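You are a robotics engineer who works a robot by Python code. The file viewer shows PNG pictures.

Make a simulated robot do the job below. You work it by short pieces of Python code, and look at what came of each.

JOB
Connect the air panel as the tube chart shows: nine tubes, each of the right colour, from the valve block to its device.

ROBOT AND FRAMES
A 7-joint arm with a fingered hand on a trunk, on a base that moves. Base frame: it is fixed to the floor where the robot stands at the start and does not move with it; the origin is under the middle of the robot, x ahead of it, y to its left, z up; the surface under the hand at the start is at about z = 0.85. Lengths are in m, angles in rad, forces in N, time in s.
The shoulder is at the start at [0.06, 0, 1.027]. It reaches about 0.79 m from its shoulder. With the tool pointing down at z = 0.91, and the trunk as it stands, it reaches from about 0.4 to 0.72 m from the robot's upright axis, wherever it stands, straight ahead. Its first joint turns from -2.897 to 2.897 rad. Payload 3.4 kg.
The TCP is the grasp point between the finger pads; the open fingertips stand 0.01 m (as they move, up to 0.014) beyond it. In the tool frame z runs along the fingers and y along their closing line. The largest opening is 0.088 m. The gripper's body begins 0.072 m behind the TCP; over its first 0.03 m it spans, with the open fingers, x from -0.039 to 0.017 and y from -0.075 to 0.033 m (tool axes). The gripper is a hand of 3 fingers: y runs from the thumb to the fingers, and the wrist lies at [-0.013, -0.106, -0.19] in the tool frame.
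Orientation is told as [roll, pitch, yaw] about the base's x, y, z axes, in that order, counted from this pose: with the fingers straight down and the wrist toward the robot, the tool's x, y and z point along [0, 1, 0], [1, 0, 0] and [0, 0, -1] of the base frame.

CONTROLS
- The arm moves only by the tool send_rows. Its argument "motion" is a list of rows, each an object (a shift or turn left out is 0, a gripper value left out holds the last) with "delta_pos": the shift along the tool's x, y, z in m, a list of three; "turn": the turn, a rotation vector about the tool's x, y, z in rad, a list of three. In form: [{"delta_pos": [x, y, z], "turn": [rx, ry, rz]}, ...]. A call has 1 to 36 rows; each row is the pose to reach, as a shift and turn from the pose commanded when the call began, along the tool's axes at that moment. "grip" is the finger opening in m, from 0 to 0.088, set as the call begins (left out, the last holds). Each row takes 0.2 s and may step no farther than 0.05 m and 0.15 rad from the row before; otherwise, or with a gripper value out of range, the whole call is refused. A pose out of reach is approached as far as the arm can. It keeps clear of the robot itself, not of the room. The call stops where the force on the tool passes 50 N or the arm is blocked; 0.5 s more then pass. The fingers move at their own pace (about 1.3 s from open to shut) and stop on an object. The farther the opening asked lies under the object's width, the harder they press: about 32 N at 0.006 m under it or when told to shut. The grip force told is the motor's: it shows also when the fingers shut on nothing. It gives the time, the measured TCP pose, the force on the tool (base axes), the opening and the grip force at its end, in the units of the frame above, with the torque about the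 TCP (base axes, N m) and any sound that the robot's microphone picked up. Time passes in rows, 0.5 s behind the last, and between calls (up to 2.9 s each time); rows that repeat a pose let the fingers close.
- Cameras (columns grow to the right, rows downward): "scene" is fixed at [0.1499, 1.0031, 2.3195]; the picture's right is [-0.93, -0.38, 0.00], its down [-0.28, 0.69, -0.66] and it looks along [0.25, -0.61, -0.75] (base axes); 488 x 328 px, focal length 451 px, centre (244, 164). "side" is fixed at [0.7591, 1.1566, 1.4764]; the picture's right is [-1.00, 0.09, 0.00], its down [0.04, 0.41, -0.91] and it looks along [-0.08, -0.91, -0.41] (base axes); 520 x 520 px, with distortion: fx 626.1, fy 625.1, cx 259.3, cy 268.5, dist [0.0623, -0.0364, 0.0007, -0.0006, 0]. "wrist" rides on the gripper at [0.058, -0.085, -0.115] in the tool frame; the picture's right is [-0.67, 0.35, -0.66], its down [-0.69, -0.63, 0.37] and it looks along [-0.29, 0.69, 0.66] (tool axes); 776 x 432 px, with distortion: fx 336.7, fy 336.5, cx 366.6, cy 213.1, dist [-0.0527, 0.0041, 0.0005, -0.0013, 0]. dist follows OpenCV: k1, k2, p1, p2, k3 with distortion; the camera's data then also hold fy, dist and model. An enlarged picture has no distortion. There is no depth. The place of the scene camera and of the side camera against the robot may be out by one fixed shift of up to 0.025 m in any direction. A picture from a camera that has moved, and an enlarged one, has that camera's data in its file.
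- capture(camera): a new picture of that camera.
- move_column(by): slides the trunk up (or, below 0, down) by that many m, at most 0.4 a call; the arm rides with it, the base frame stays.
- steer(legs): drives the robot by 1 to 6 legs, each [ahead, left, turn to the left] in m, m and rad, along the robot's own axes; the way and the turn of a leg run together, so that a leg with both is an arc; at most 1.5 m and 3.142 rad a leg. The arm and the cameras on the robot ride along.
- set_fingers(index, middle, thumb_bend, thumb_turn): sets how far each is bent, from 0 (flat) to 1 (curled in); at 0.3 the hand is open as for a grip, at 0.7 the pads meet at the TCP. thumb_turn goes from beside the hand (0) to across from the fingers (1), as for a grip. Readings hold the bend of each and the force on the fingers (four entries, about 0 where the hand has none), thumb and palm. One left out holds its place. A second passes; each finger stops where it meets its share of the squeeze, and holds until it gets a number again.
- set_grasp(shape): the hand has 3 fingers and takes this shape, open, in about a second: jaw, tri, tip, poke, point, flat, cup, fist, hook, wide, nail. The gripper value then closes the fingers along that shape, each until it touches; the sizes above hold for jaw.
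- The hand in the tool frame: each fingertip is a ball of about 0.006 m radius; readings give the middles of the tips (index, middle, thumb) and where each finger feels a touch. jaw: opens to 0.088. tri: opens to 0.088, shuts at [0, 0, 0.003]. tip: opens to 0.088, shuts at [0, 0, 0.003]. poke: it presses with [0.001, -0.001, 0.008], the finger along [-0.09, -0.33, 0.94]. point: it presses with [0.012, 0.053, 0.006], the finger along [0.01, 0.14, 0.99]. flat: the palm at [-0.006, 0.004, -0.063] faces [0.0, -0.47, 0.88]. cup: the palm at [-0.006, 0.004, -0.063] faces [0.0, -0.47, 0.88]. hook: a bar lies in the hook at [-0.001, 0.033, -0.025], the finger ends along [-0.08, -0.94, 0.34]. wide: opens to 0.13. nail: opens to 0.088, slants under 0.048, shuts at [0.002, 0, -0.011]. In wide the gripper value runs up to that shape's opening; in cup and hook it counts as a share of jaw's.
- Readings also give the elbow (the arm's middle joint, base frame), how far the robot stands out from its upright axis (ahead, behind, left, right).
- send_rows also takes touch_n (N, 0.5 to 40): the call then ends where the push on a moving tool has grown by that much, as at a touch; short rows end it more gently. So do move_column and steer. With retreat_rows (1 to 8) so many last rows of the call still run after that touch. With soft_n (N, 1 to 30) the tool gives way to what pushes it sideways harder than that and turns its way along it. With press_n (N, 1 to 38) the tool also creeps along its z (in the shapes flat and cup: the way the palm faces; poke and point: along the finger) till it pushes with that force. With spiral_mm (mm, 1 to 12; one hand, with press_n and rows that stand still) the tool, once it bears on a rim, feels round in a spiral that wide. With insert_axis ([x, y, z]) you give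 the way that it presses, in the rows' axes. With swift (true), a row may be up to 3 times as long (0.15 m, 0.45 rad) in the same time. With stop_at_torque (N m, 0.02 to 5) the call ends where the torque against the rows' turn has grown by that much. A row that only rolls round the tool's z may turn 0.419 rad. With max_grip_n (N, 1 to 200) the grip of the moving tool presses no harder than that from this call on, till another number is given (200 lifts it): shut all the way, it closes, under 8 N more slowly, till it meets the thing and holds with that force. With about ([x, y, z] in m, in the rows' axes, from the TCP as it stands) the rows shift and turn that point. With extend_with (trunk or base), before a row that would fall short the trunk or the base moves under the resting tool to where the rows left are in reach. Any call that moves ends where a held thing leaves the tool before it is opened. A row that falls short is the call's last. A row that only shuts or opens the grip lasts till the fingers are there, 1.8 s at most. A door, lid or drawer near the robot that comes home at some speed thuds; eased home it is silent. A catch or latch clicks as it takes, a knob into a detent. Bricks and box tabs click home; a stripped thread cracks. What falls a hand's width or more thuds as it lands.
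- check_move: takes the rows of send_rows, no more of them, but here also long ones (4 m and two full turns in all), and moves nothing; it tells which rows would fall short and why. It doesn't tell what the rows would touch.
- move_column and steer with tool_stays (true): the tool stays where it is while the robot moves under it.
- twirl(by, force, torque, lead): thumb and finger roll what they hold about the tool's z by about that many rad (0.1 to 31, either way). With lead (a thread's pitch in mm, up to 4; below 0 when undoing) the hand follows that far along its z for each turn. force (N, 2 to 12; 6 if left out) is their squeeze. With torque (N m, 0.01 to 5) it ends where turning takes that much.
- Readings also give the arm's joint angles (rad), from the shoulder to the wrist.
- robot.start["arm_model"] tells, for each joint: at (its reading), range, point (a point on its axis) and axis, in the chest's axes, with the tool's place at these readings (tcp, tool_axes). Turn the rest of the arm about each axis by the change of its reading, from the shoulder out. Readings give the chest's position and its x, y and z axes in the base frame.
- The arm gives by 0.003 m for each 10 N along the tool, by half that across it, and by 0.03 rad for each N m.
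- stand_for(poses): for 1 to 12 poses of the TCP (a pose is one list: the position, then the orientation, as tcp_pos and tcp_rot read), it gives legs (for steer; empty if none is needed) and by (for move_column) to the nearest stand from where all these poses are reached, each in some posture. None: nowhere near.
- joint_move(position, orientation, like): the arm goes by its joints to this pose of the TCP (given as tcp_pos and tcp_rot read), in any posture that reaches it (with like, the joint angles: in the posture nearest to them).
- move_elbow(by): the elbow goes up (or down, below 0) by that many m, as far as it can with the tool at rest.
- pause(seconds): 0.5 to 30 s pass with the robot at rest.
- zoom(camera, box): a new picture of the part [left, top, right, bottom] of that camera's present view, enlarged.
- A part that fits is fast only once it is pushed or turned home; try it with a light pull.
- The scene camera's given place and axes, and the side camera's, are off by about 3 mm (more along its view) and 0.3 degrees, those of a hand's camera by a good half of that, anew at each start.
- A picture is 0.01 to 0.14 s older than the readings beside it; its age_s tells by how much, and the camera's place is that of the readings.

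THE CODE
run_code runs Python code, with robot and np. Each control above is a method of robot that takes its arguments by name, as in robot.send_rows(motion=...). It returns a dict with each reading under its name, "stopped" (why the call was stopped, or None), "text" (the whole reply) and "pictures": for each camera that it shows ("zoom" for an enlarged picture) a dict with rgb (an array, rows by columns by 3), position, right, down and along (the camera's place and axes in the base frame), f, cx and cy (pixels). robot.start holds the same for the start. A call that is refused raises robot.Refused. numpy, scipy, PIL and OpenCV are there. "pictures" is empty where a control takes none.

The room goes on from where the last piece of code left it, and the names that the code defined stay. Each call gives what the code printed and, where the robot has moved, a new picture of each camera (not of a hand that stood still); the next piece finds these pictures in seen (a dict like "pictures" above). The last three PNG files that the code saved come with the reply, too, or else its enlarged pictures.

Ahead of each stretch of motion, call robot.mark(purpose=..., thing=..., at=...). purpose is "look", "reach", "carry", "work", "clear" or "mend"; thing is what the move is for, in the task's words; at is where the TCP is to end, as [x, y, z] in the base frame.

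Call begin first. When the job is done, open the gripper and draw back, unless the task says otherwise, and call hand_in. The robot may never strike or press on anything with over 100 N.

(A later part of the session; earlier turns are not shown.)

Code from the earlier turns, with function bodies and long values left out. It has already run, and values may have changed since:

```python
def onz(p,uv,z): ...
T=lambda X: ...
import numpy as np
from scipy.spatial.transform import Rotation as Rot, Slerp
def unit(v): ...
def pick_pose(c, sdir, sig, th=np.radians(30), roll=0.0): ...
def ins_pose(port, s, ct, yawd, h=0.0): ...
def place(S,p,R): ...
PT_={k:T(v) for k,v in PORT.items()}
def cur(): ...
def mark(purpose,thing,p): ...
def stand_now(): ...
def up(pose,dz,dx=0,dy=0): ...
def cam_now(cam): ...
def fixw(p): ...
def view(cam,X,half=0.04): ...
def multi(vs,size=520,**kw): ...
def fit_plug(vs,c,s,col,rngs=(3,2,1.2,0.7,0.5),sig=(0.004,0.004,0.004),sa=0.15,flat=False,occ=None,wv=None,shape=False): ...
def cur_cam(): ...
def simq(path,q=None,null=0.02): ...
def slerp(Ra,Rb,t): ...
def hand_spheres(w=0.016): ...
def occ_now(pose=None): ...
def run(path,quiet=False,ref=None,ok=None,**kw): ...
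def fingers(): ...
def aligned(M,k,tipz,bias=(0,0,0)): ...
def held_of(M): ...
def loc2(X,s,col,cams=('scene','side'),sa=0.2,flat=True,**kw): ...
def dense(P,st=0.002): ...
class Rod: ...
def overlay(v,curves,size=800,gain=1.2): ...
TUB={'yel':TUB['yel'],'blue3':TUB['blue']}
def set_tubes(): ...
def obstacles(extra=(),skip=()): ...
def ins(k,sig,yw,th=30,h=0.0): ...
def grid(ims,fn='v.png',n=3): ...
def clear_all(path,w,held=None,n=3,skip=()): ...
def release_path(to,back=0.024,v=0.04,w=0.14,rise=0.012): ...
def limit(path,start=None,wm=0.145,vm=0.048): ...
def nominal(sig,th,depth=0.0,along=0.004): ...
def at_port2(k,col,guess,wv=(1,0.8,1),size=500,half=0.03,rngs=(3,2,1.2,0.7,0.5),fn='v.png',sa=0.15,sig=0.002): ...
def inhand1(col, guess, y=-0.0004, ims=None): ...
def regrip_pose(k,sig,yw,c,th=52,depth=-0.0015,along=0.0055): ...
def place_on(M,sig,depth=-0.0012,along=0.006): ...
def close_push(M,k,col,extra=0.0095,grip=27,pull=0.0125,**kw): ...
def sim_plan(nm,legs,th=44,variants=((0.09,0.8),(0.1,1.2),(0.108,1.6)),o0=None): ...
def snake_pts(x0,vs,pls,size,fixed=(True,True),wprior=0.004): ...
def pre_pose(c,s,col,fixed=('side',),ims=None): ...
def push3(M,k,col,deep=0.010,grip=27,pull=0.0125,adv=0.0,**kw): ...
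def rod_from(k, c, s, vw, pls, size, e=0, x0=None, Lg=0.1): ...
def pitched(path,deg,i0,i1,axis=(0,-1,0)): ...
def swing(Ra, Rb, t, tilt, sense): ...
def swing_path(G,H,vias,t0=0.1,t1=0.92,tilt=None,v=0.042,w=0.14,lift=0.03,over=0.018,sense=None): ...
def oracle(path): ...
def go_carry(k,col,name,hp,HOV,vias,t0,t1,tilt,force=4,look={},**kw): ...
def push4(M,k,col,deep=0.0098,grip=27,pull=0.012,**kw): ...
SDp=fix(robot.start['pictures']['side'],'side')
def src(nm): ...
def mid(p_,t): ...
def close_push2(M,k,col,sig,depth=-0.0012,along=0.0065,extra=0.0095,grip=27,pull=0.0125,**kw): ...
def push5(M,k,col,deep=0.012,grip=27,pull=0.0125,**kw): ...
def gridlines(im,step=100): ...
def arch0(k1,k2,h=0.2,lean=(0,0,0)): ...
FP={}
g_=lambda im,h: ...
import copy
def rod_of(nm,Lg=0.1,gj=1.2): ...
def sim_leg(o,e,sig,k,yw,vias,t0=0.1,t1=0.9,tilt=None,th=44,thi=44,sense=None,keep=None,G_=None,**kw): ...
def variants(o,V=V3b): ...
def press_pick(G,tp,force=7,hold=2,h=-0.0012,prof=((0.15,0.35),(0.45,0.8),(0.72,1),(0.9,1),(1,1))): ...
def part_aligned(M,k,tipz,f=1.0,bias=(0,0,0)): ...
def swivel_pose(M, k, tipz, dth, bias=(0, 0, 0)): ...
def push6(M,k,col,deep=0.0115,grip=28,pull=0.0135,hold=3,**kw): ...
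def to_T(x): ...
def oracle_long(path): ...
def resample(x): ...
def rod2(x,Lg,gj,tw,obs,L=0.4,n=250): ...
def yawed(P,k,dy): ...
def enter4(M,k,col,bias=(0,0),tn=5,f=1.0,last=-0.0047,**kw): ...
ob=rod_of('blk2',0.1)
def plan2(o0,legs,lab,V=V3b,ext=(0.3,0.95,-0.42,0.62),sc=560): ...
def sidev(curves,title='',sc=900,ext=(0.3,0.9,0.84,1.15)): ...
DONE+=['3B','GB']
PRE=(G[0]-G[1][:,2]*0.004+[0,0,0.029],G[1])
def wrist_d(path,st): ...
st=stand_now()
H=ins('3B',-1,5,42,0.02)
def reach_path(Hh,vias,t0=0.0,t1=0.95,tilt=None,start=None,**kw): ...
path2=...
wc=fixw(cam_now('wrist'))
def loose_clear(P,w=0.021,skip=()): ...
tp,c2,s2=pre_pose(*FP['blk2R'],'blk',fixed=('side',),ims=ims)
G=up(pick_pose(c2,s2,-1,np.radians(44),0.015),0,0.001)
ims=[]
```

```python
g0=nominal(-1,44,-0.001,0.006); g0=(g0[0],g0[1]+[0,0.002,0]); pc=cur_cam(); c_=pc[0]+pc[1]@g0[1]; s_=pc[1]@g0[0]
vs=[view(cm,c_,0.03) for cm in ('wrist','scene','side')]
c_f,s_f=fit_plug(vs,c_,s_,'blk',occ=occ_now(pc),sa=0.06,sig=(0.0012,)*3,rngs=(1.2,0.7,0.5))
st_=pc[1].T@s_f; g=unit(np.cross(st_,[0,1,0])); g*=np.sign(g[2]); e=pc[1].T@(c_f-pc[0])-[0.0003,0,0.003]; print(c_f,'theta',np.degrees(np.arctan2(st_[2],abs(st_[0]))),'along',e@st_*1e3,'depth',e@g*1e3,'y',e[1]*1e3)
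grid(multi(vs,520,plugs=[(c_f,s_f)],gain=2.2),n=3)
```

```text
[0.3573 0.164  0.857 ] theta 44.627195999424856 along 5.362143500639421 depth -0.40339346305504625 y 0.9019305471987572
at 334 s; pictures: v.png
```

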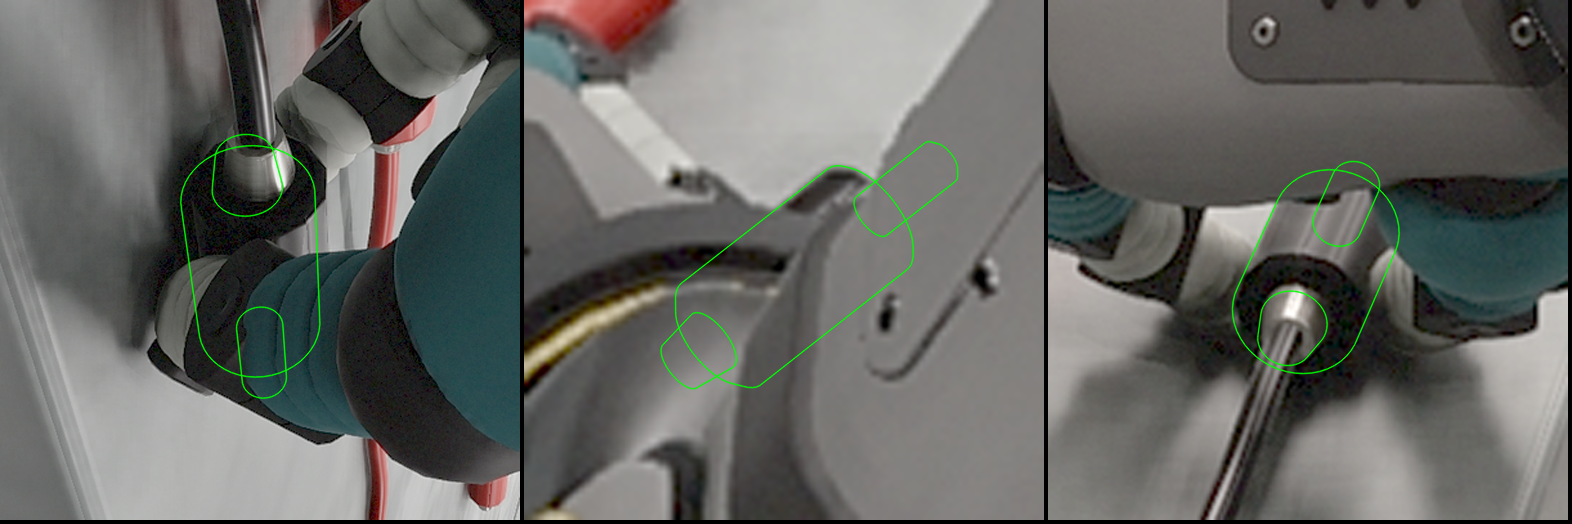

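```python
hp=nominal(-1,39,-0.0003,0.0055); HOV=ins_pose(PT_['3B'],*hp,0,0.0215); Gn=cur()
vias=[(0.45,0.115,0.935),(0.55,0.005,0.97)]
p=swing_path(up(Gn,0.002),HOV,vias,0.12,0.9,48); print(wrist_d(p,stand_now()).min(),[loose_clear(P,0.009,skip=('blk2R','blk2L'))[0] for P in p[:4]])
for q in variants(ob):
    q.carry(1,[Gn]+p+[up(HOV,-0.02)],settle=160); print(q.plug(0)[0].round(3),q.plug(0)[1].round(2))
M=go_carry('3B','blk','blk2',hp,HOV,vias,0.12,0.9,48,force=4.8)
```

```text
0.2534643778017024 [(25, 'red2L'), (31, 'red2L'), (39, 'red2L'), (47, 'red2L')]
[0.417 0.36  0.857] [-0.45  0.89  0.05]
[0.421 0.357 0.857] [-0.5   0.87  0.05]
[0.424 0.356 0.857] [-0.53  0.85  0.02]
18 ([('valve', 10, 'tip', 14), ('plug3A', 18, 'tip', 14), ('plate', 47, 'tip', 14)], ('tube', 'blue2', 25.9, 'tip', 13)) every row is in reach
t 337.8 stop None | tcp [0.5969 0.0257 0.9306] F [-0.  -0.4 -1.1] w 0.0087 gf 3.2 | chest z 1.1192 q [ 0.14  0.76 -0.03  1.81 -1.37 -0.83  1.78]
   err mm [-4.1 -2.7 -3.9] mrad [ 5.9  5.  -3.3]
   tips [[0.0014, 0.0125, 0.0041], [-0.0013, -0.0099, 0.0029]] touch [[0.0004, 0.0093, 0.0035], None, [-0.0011, -0.005, 0.002]] [2.7, 0.0, 0.1, 0.1, 2.7, 0.1]
   sense -0.4
  reg 0.79 [ 0.3 -1.8  0. ]  rings ['5', 'BL', '3B'] shift [-0.3  1.9  0. ] res 0.3 vs reading [ 0.1  1.1 -1. ]
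 tip-port mm [-4.  -1.3  6.3] axis [-0.065  0.025 -0.998] theta 40.2 yaw -3.4 along 3.5 depth -0.5 y 1.3
at 338 s; pictures: scene, wrist, side, v.png
```

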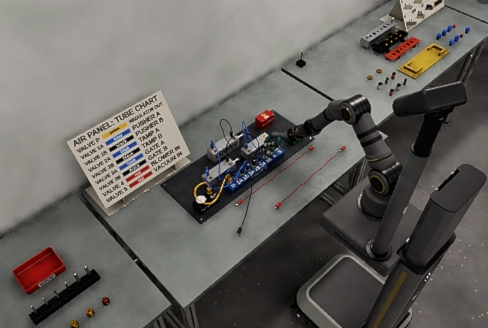

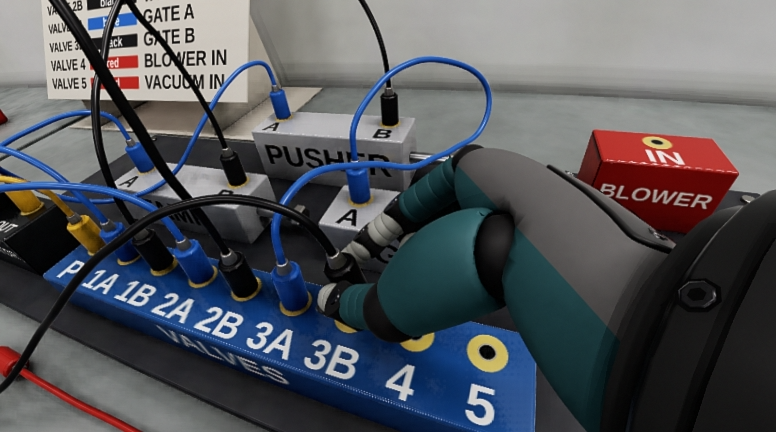

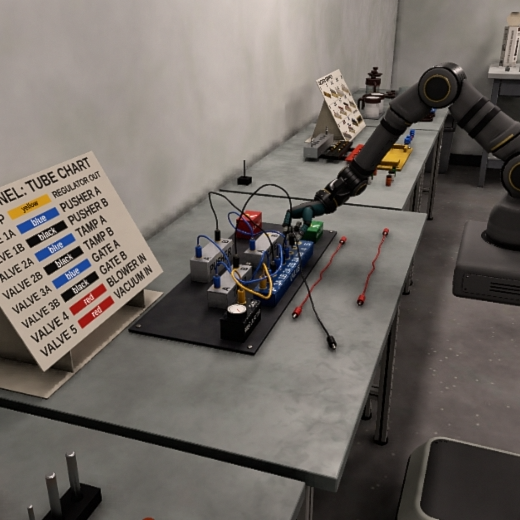

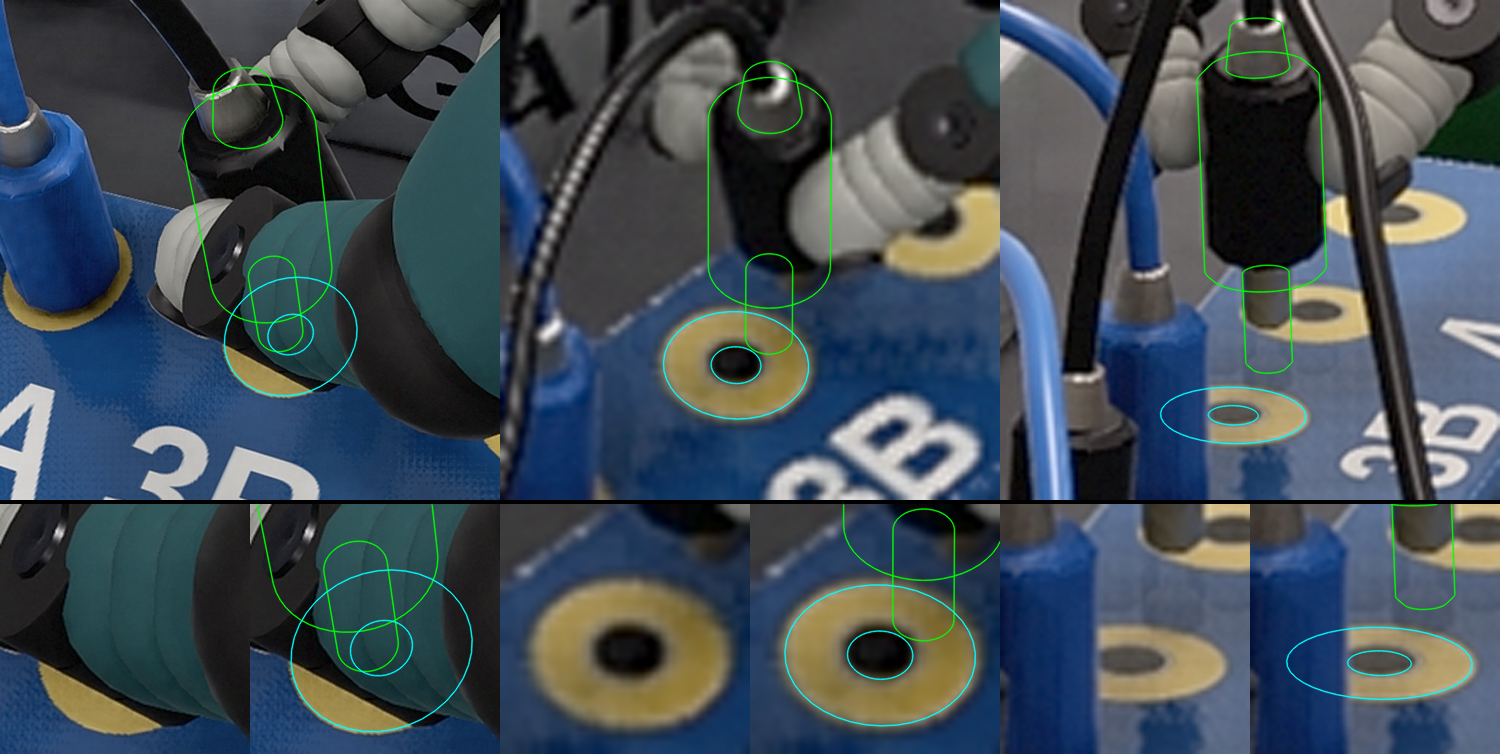

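```python
g0=nominal(-1,17,-0.0005,0.0055); g0=(g0[0],g0[1]+[0,0.0015,0])
M=at_port2('3B','blk',g0)
```

```text
reg 0.79 [ 0.3 -1.8  0. ]  rings ['5', 'BL', '3B'] shift [-0.3  1.8  0. ] res 0.2 vs reading [ 0.1  1.  -0.9]
 tip-port mm [ -1.  -10.7   8.6] axis [ 0.029 -0.243 -0.97 ] theta 24.7 yaw 2.1 along 2.8 depth -2.4 y 1.9
at 338 s; pictures: v.png
```

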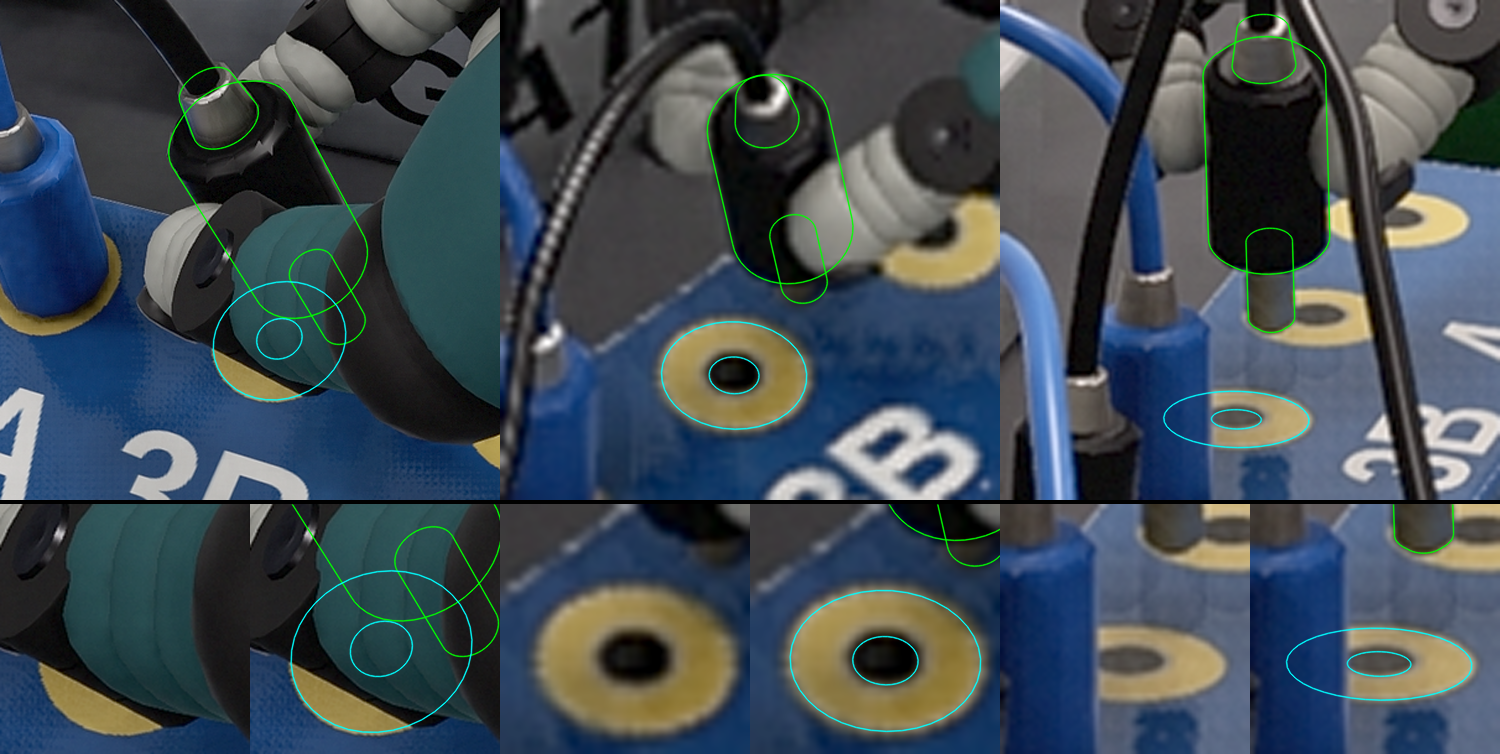

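```python
A=part_aligned(M,'3B',0.0045,0.75); A2=part_aligned(M,'3B',-0.005,0.75)
print(clear_all([A,A2],0.009,n=4),oracle([A,A2]))
mark('work','black tube into valve port 3B',aligned(M,'3B',-0.012)[0])
r=run(limit([A],M[0],wm=0.11),ref=M[0],max_grip_n=8.5); fingers()
M=at_port2('3B','blk',held_of(M))
```

```text
([('valve', 16, 'tip', 1), ('plug3A', 17, 'tip', 1), ('gate', 32, 'middle', 1), ('plug2B', 50, 'tip', 1)], ('tube', 'blue2', 22.9, 'tip', 0)) every row is in reach
t 339.7 stop None | tcp [0.5993 0.0302 0.9267] F [ 0.2  1.1 -0.5] w 0.0115 gf 3.9 | chest z 1.1192 q [ 0.2   0.88  0.01  1.74 -1.36 -0.98  1.84]
   err mm [ 0.6 -1.9  0.4] mrad [ 2.1 -3.1 -1.1]
   tips [[0.001, 0.0123, 0.0031], [-0.0011, -0.01, 0.0019]] touch [[0.0005, 0.0094, 0.0031], None, [-0.0007, -0.0049, 0.002]] [3.4, 0.1, 0.1, 0.0, 3.5, 0.0]
  reg 0.79 [ 0.8 -0.9  0. ]  rings ['5', 'BL', '3B'] shift [-0.5  1.2 -0.5] res 0.2 vs reading [-0.1  2.  -0.2]
 tip-port mm [ 1.6 -1.4  5.1] axis [ 0.051 -0.09  -0.995] theta 22.8 yaw 4.4 along 2.7 depth -3.1 y 1.9
at 340 s; pictures: scene, wrist, side, v.png
```

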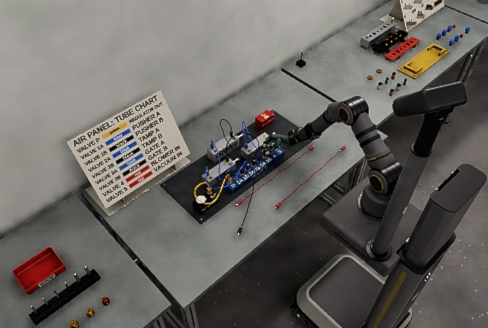

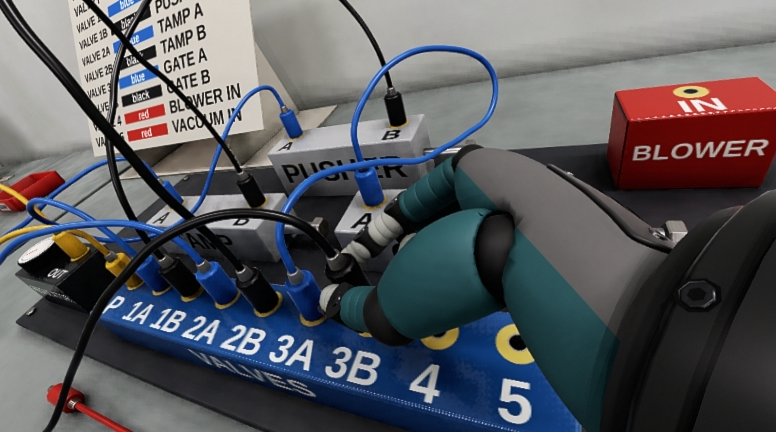

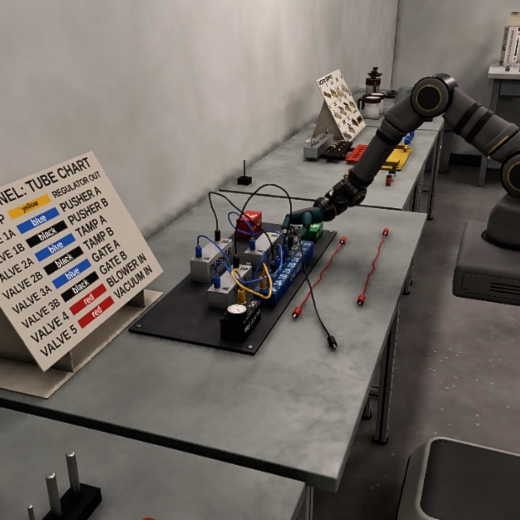

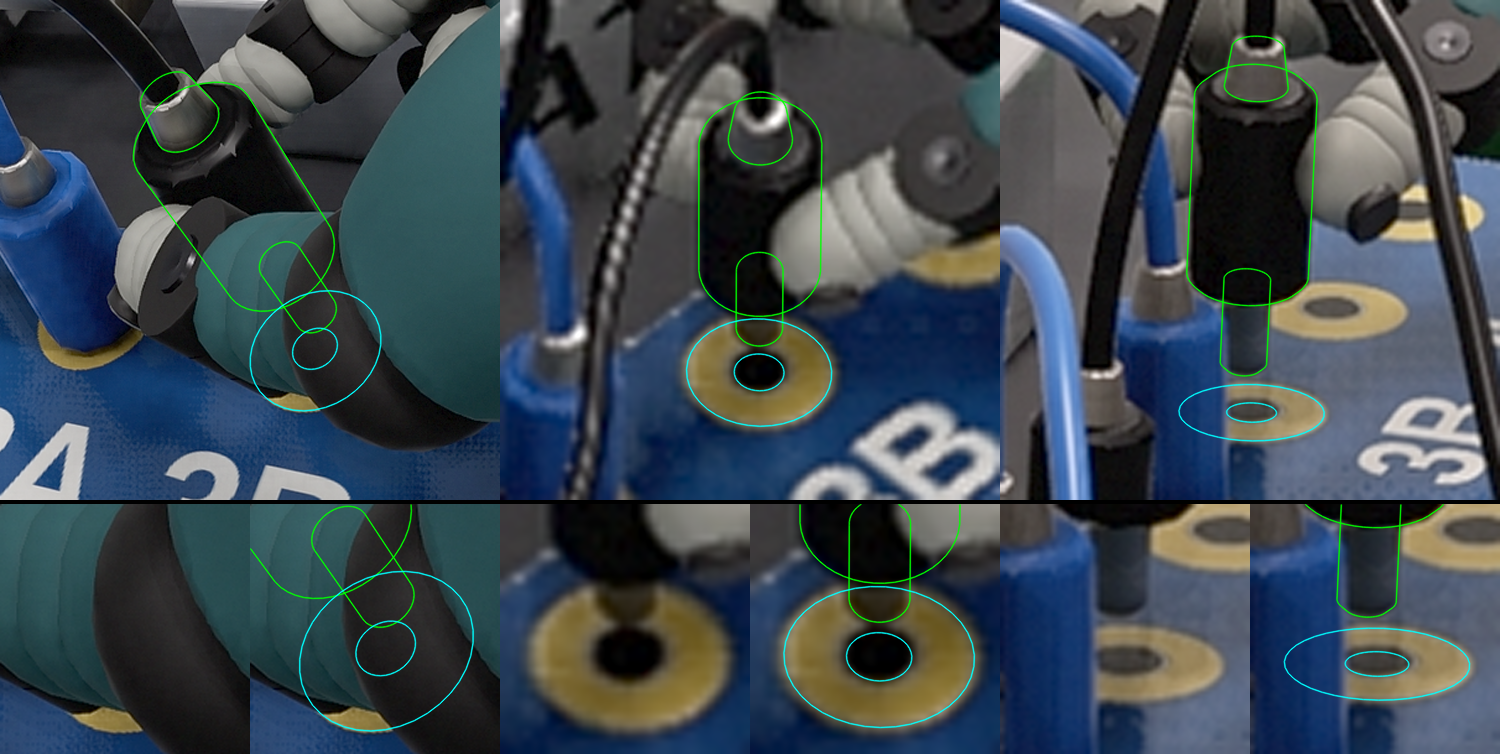

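```python
def swivel_pose(M,k,tipz,dth,bias=(0,0,0),pin=None):
    p,R=aligned(M,k,tipz,bias); pin=np.array([0.0003,held_of(M)[1][1],0.0028]) if pin is None else pin; Pw=p+R@pin; ax=unit(np.cross(R[:,2],[0,0,-1.])); ax=unit(R[:,1]*np.sign(R[:,1]@ax)); Rr=Rot.from_rotvec(ax*np.radians(dth)).as_matrix()
    return Pw+Rr@(p-Pw),Rr@R
bb=np.array([0.0002,-0.0002,0])
path=[part_aligned(M,'3B',z,f,bb) for z,f in ((0.0028,0.2),(0.0003,0.2),(-0.0022,0.2),(-0.0039,0.2))]+[swivel_pose(M,'3B',z,d,bb) for z,d in ((-0.004,10),(-0.0038,17),(-0.0036,23))]
print([float(np.degrees(np.arccos(-P[1][2,2])).round()) for P in path],oracle(path),clear_all(path,0.009)[0])
r=run(limit(path,M[0]),ref=M[0],touch_n=6); fingers()
pc=cur(); M=at_port2('3B','blk',(pc[1].T@[0,0,-1.],pc[1].T@(PT_['3B']+[0,0,0.0215]-pc[0])))
```

```text
[63.0, 63.0, 63.0, 63.0, 57.0, 50.0, 44.0] every row is in reach [('plug3A', 16, 'tip', 0), ('valve', 17, 'tip', 4), ('gate', 32, 'middle', 3)]
t 341.8 stop None | tcp [0.6018 0.0303 0.9193] F [0.2 0.8 1.3] w 0.0103 gf 4.1 | chest z 1.1192 q [ 0.06  0.75 -0.06  1.77 -1.49 -0.7   1.91]
   err mm [ 2.5 -1.1  0.2] mrad [-4.7 -3.6 -5. ]
   tips [[0.001, 0.0123, 0.0031], [-0.0003, -0.0091, 0.0031]] touch [[-0.0005, 0.0087, 0.0033], None, [0.0, -0.0064, 0.0018]] [3.5, 0.0, 0.1, 0.1, 3.4, 0.1]
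  reg 0.77 [ 2.1 -1.7  0. ]  rings ['5', 'BL', '3B'] shift [-2.1  1.7  0.3] res 0.3 vs reading [-0.6  0.8 -1.5]
 tip-port mm [ 1.1 -1.5 -3.4] axis [-0.033 -0.059 -0.998] theta 42.7 yaw 2.4 along 1.4 depth -2.5 y 1.7
at 342 s; pictures: scene, wrist, side, v.png
```

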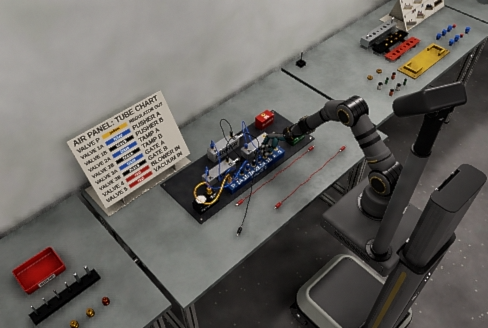

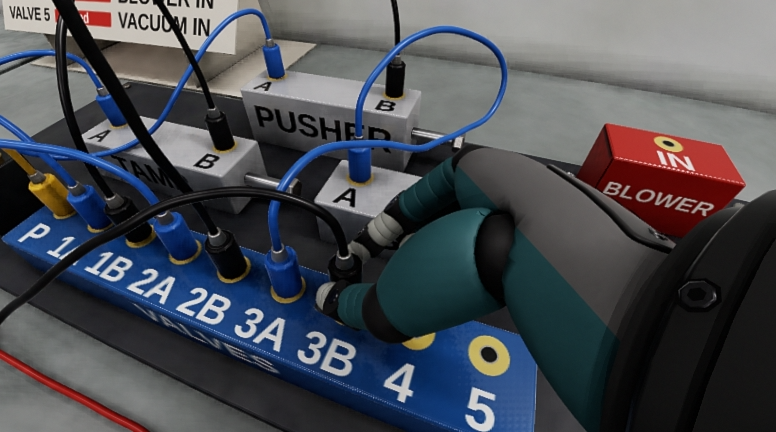

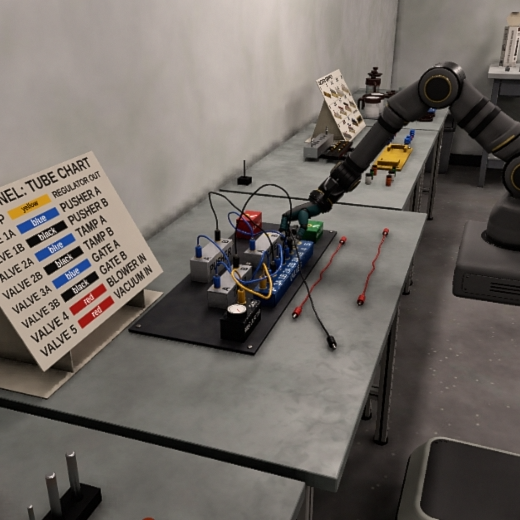

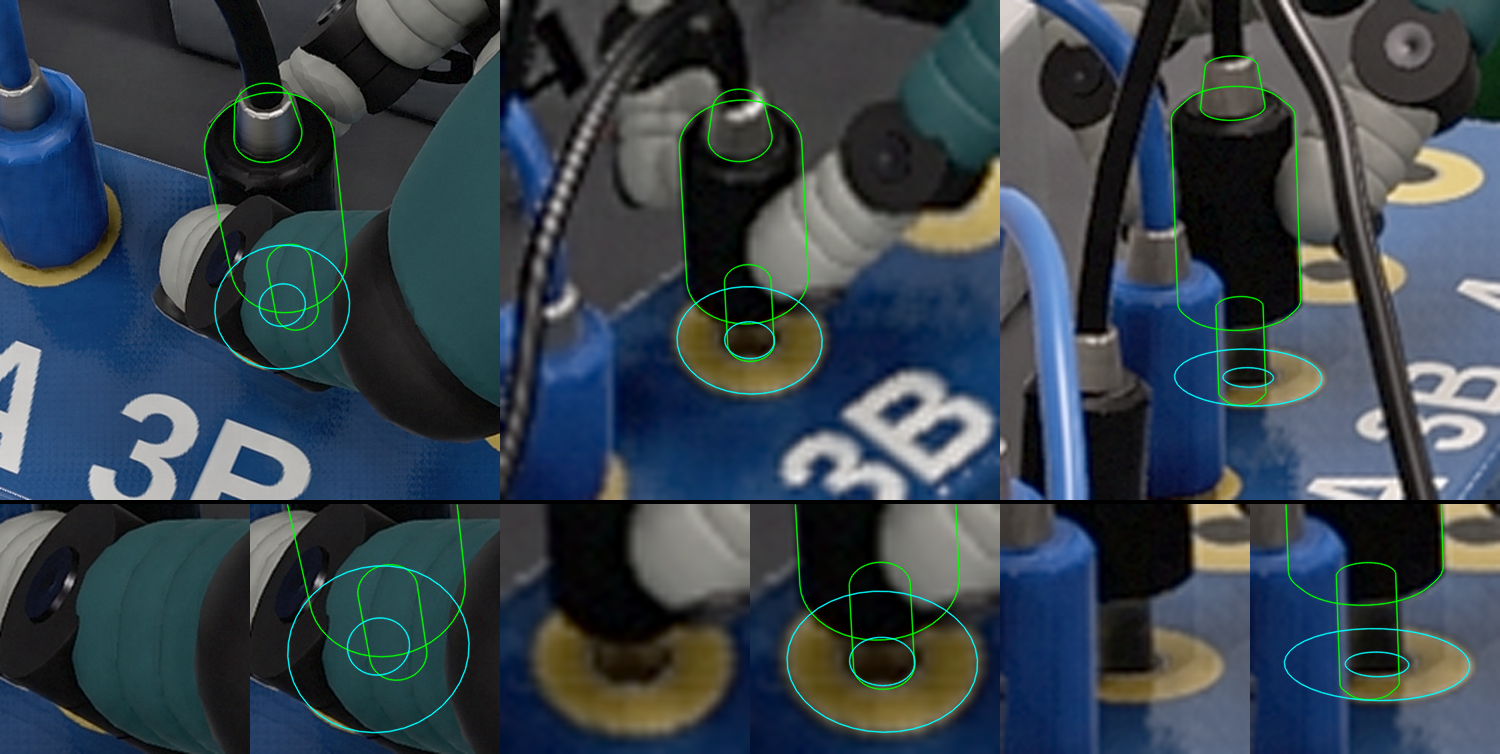

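```python
(p,R),c,s=M; c_=c.copy(); c_[:2]=PT_['3B'][:2]+[0.0004,0.0]
snap,M=push6(((p,R),c_,s),'3B','blk',deep=0.0105,pull=0.0122)
```

```text
t 344.2 stop None | tcp [0.6007 0.0311 0.91  ] F [-2.6  0.6 -4.1] w 0.0072 gf 27.9 | chest z 1.1191 q [ 0.06  0.77 -0.06  1.77 -1.47 -0.7   1.88]
   err mm [-0.1  0.  -0.9] mrad [ 0.8  1.9 -0.9]
   tips [[0.0014, 0.01, 0.0028], [-0.0009, -0.0099, 0.0015]] touch [[0.0002, 0.008, 0.0028], None, [-0.001, -0.0062, 0.0017]] [18.9, 0.0, 0.0, 0.0, 21.3, 0.0]
   ['heard: snap']
  reg 0.80 [ 0.8 -1.   0. ]  rings ['5', 'BL', '3B'] shift [-0.4  1.3 -0.8] res 0.3 vs reading [-0.2  0.7 -0.6]
 tip-port mm [  0.7  -1.2 -12.2] axis [-0.013 -0.019 -1.   ] theta 45.0 yaw 3.6 along 1.7 depth -3.9 y 1.4
at 344 s; pictures: scene, wrist, side, v.png
```

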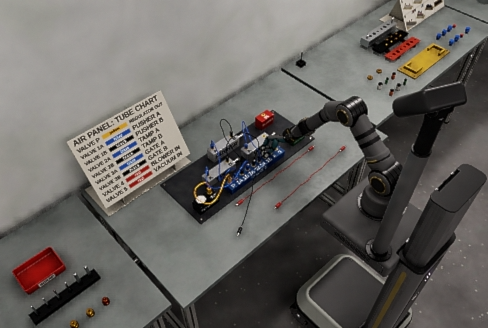

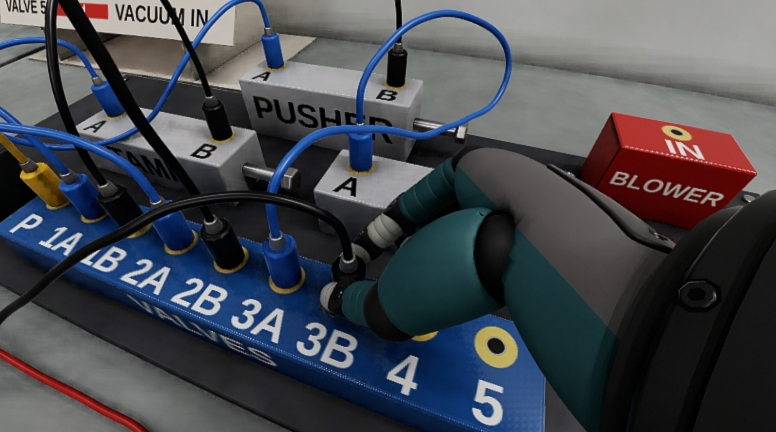

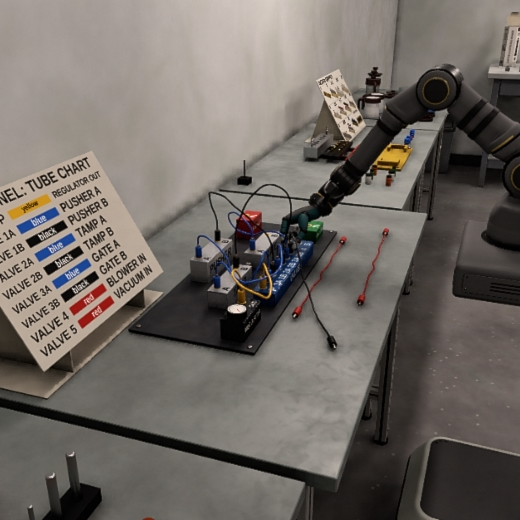

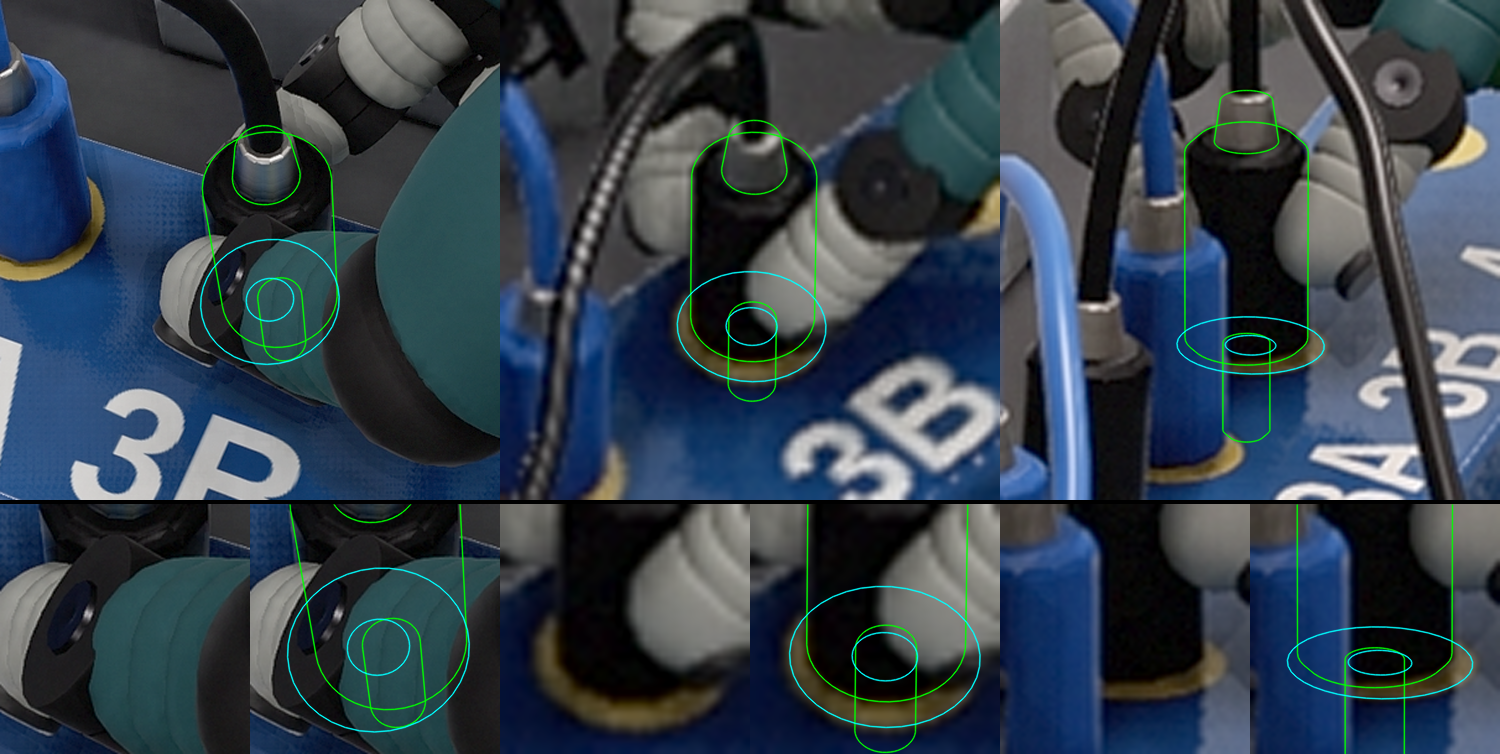

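```python
DONE.append('3B')
X_=T(onz(SDp,(332,342),0.8585)); print(X_)
cL,sL,vs=loc2(X_[:2],unit(np.array([-0.4,0.9,0])),'blk')
vw=[view('scene',[0.52,0.19,0.9],0.22),view('side',[0.52,0.19,0.9],0.19)]
oK=rod_from('3B',cL,sL,vw,None,900,e=0,Lg=0.1); oK.obs=obstacles(skip=('blk2',))
oK.hold(0,cL,sL,np.array([0,0,1.])); t=np.diff(oK.x,axis=0); oK.a0=oK.ang(t/np.linalg.norm(t,axis=1)[:,None]); oK.th=0
for i in range(200): oK.step()
grid([gridlines(overlay(v,[(oK.x,(0,255,0))],700,gain=1.4)) for v in vw]+multi(vs,250,plugs=[(cL,sL)],gain=1.4),n=4)
```

```text
[0.4176 0.3512 0.8585]
plug [0.4186 0.3495 0.8581] [-0.4451  0.8955  0.0036]
at 344 s; pictures: none, as the robot has not moved
```

```python
grid([gridlines(overlay(v,[(oK.x,(0,255,0))],700,gain=1.4)) for v in vw],n=2)
TUB['blk2']=oK.x.copy(); set_tubes(); p,R=cur(); st=stand_now()
G=pick_pose(cL,sL,1,np.radians(44),0.012); PRE=(G[0]-G[1][:,2]*0.02+[0,0,0.017],G[1])
print('angle',np.degrees(Rot.from_matrix(G[1]@R.T).magnitude()))
def mid(p_,t): return (np.array(p_,float),slerp(R,G[1],t))
path1=release_path([mid((0.575,-0.02,0.955),0.08),mid((0.50,0.03,0.975),0.35),mid((0.445,0.2,0.955),0.75),mid((0.43,0.30,0.915),0.97),PRE])
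print(len(path1),clear_all(path1[2:],0.021),clear_all(path1[5:],0.021),wrist_d(path1,st).min(),oracle(path1+[G]))
Q=simq(path1+[G]); print(Q[::3].round(2),Q[-1].round(2))
for yw in (105,118):
    H=ins('GB',1,yw,42,0.02); p3=swing_path(G,H,[(0.45,0.2,0.95),(0.51,-0.05,0.98),(0.63,-0.09,0.985)],0.25,0.9,None); print(yw,len(p3),wrist_d(p3,st).round(2)[::3],oracle_long(path1+[G]+p3+[up(H,-0.035)]),clear_all(p3[2:]+[up(H,-0.028)],0.009,skip=('blk2',)))
```

```text
angle 26.848558745192108
16 ([('plug3B', 5, 'tip', 0), ('valve', 22, 'tip', 0), ('table', 32, 'tip', 13)], ('tube', 'blk2', 12.5, 'tip', 0)) ([('table', 32, 'tip', 10), ('plug3B', 66, 'tip', 0), ('valve', 73, 'tip', 0)], ('tube', 'blk2', 26.8, 'tip', 10)) 0.30908704740808784 every row is in reach
[[ 0.06  0.77 -0.06  1.77 -1.47 -0.7   1.89  0.  ]
 [ 0.12  0.65 -0.11  1.83 -1.61 -0.79  1.96  0.  ]
 [ 0.09  0.4  -0.06  2.17 -1.59 -0.82  1.79  0.  ]
 [-0.07  0.39  0.1   2.26 -1.33 -0.69  1.62  0.  ]
 [-0.28  0.56  0.2   2.15 -1.03 -0.59  1.41  0.  ]
 [-0.45  0.77  0.21  1.94 -0.84 -0.55  1.27  0.  ]] [-0.51  0.88  0.18  1.89 -0.75 -0.58  1.19  0.  ]
105 22 [0.38 0.34 0.33 0.34 0.35 0.4  0.48 0.51] every row is in reach ([('gate', 4, 'tip', 20), ('rodG', 17, 'tip', 20), ('vac', 30, 'camera', 20)], ('tube', 'blue2', 55.9, 'middle', 20))
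118 23 [0.38 0.34 0.33 0.35 0.37 0.41 0.49 0.54] every row is in reach ([('gate', 4, 'tip', 21), ('rodG', 18, 'tip', 21), ('vac', 30, 'camera', 21)], ('tube', 'blue2', 58.9, 'tip', 20))
at 344 s; pictures: scene, wrist, side, v.png
```

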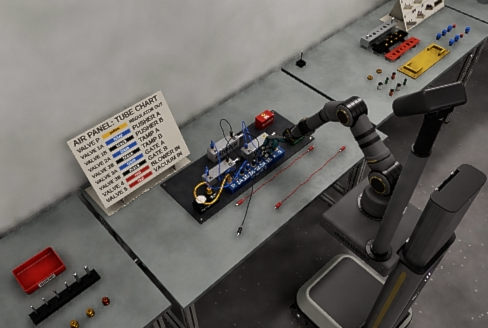

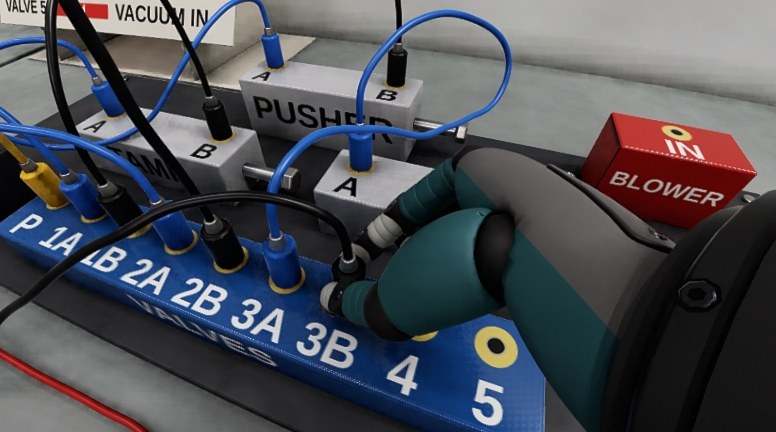

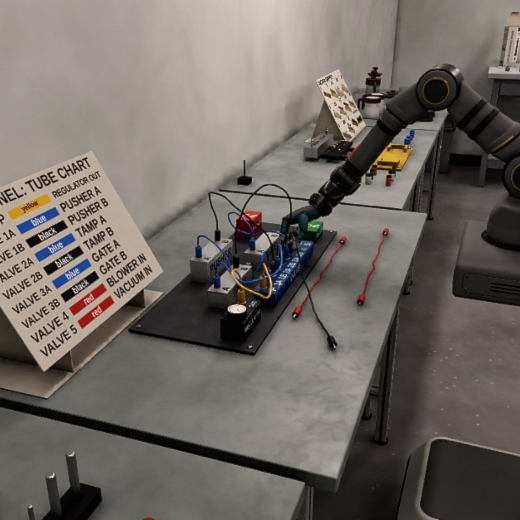

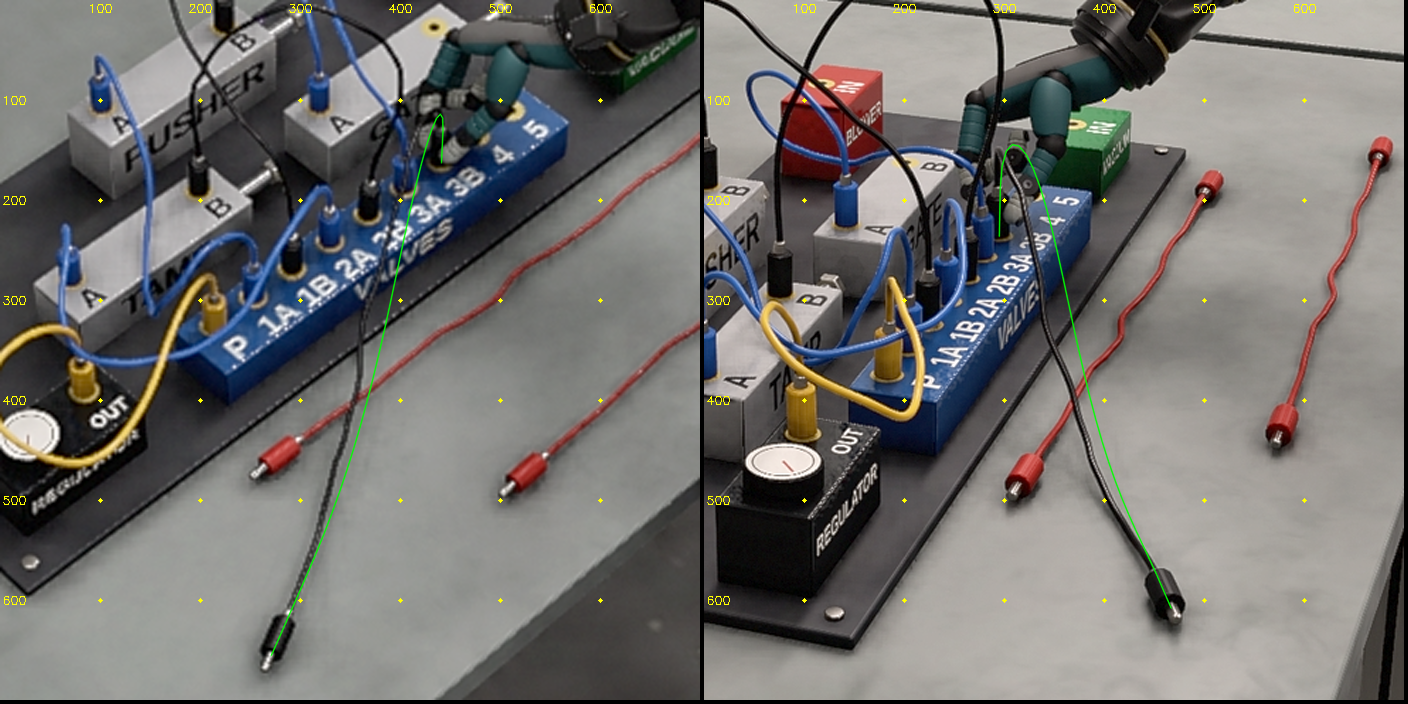

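```python
mark('reach','free end of the black tube from valve port 3B',G[0])
r=run(path1,grip=0.021)
ims=[]; tp,c2,s2=pre_pose(cL,sL,'blk',fixed=('side',),ims=ims); grid(ims,n=2)
```

```text
t 348.6 stop None | tcp [0.4249 0.3313 0.8929] F [0.3 0.9 0.5] w 0.0209 gf 0.0 | chest z 1.1192 q [-0.45  0.77  0.21  1.95 -0.85 -0.55  1.28]
   err mm [-3.1 -0.1  1.7] mrad [2.2 1.1 1.5]
plug [0.4184 0.3496 0.8585] [-0.447   0.8945  0.006 ] hand shift [ 0.  -1.5  0.3] plug shift [-0.2  0.1]
at 349 s; pictures: scene, wrist, side, v.png
```

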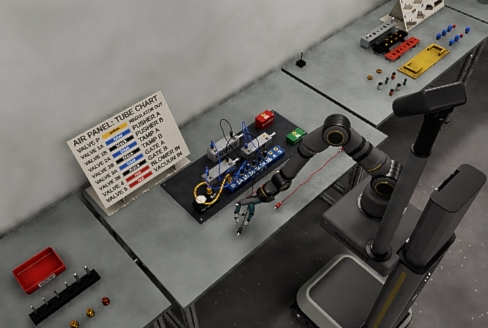

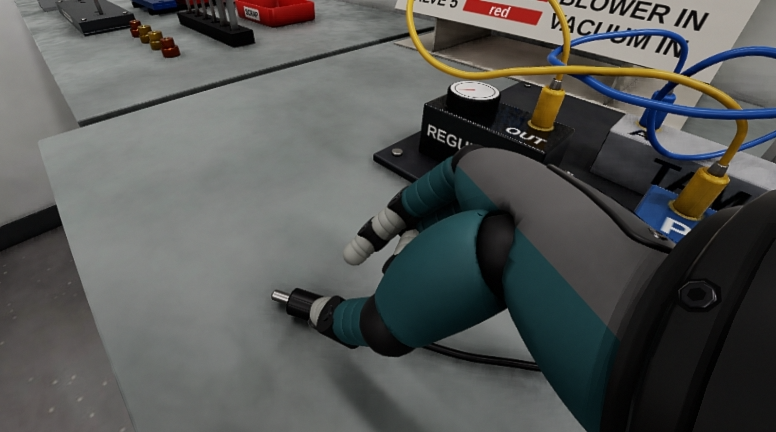

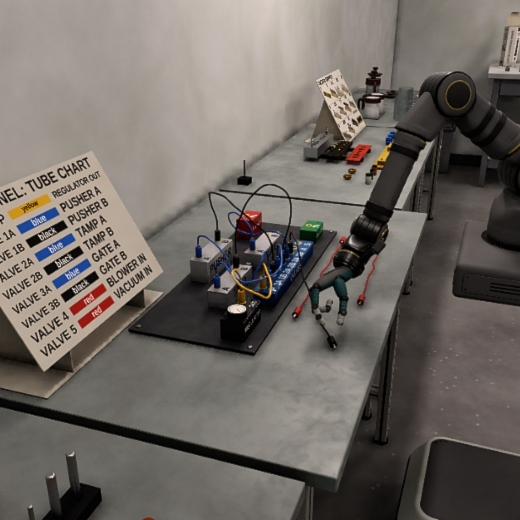

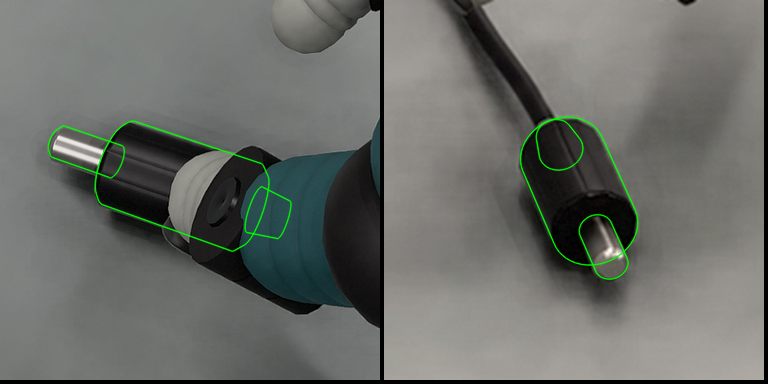

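```python
G=pick_pose(c2,s2,1,np.radians(46),0.015); print(clear_all([G],0.021,n=2,skip=('blk2',)))
press_pick(G,tp)
ims=[]; hg=inhand1('blk',nominal(1,46,0,0.006),ims=ims); grid(ims,n=1)
Gn=cur(); oK2=copy.deepcopy(oK); del oK2.fix[0]
hp=nominal(1,38,0,0.006); HOV=ins_pose(PT_['GB'],*hp,112,0.021); ims2=[]
for vias,t0,t1 in (([(0.45,0.2,0.95),(0.51,-0.05,0.98),(0.63,-0.09,0.985)],0.25,0.9),([(0.455,0.22,0.96),(0.52,0.0,1.0),(0.63,-0.075,0.995)],0.15,0.85)):
    p=swing_path(up(Gn,0.002),HOV,vias,t0,t1,None); print(len(p),clear_all(p[2:],0.009,hp,skip=('blk2',)))
    for q in variants(oK2):
        keep=[]; q.carry(0,[Gn]+p+[up(HOV,-0.02)],settle=160,keep=keep)
        gap=min((np.linalg.norm(dense(x_[3:-1],0.005)[:,None]-place(hand_spheres(0.009),*P)[None,:,:3],axis=2)-hand_spheres(0.009)[None,:,3]).min() for x_,P in zip(keep,p)); print('  mid',q.x[14].round(2),'tw',round(np.degrees(q.th)),'gap to hand',round(gap*1e3))
```

```text
([('table', 1, 'tip', 0), ('plate', 82, 'middle', 0)], ('tube', 'yel', 79.2, 'index', 0))
t 350.8 stop None | tcp [0.4242 0.3436 0.8608] F [0.4 0.4 0.4] w 0.0233 gf 0.0 | chest z 1.1192 q [-0.47  0.9   0.2   1.88 -0.8  -0.61  1.21]
   err mm [ 2.5 -0.4  1.8] mrad [-2.5 -3.5  5.4]
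   tips [[0.0003, 0.017, 0.003], [0.0, -0.0168, 0.002]] touch None [0.0, 0.0, 0.0, 0.0, 0.0, 0.0]
t 351.7 stop None | tcp [0.4233 0.3413 0.8603] F [ 0.1 -0.7  5.1] w 0.0077 gf 6.7 | chest z 1.1193 q [-0.47  0.91  0.2   1.87 -0.8  -0.62  1.21]
   err mm [-0.9 -2.3  2.1] mrad [ 3.6 -0.4  1.1]
   tips [[0.0001, 0.0107, 0.0034], [0.0024, -0.0143, 0.0028]] touch [[-0.0003, 0.0093, 0.0058], None, [-0.0012, -0.0129, 0.0082]] [3.8, 0.0, 0.0, 0.0, 5.5, 0.1]
in hand: theta 45.9 yaw 0.4 along 8.0 depth 0.7 raw y -0.8 rawdepth 0.3
23 ([('gate', 10, 'tip', 20), ('rodG', 28, 'tip', 20), ('vac', 51, 'camera', 20)], ('tube', 'blue2', 57.7, 'tip', 20))
  mid [ 0.77 -0.02  0.92] tw 100 gap to hand 16
  mid [ 0.77 -0.02  0.95] tw 106 gap to hand 13
  mid [ 0.77 -0.03  0.96] tw 88 gap to hand 8
22 ([('gate', 10, 'tip', 19), ('rodG', 28, 'tip', 19), ('vac', 51, 'camera', 19)], ('tube', 'blue2', 57.7, 'tip', 19))
  mid [ 0.77 -0.02  0.92] tw 100 gap to hand 14
  mid [ 0.77 -0.02  0.95] tw 106 gap to hand 9
  mid [ 0.77 -0.03  0.96] tw 88 gap to hand 11
at 352 s; pictures: scene, wrist, side, v.png
```

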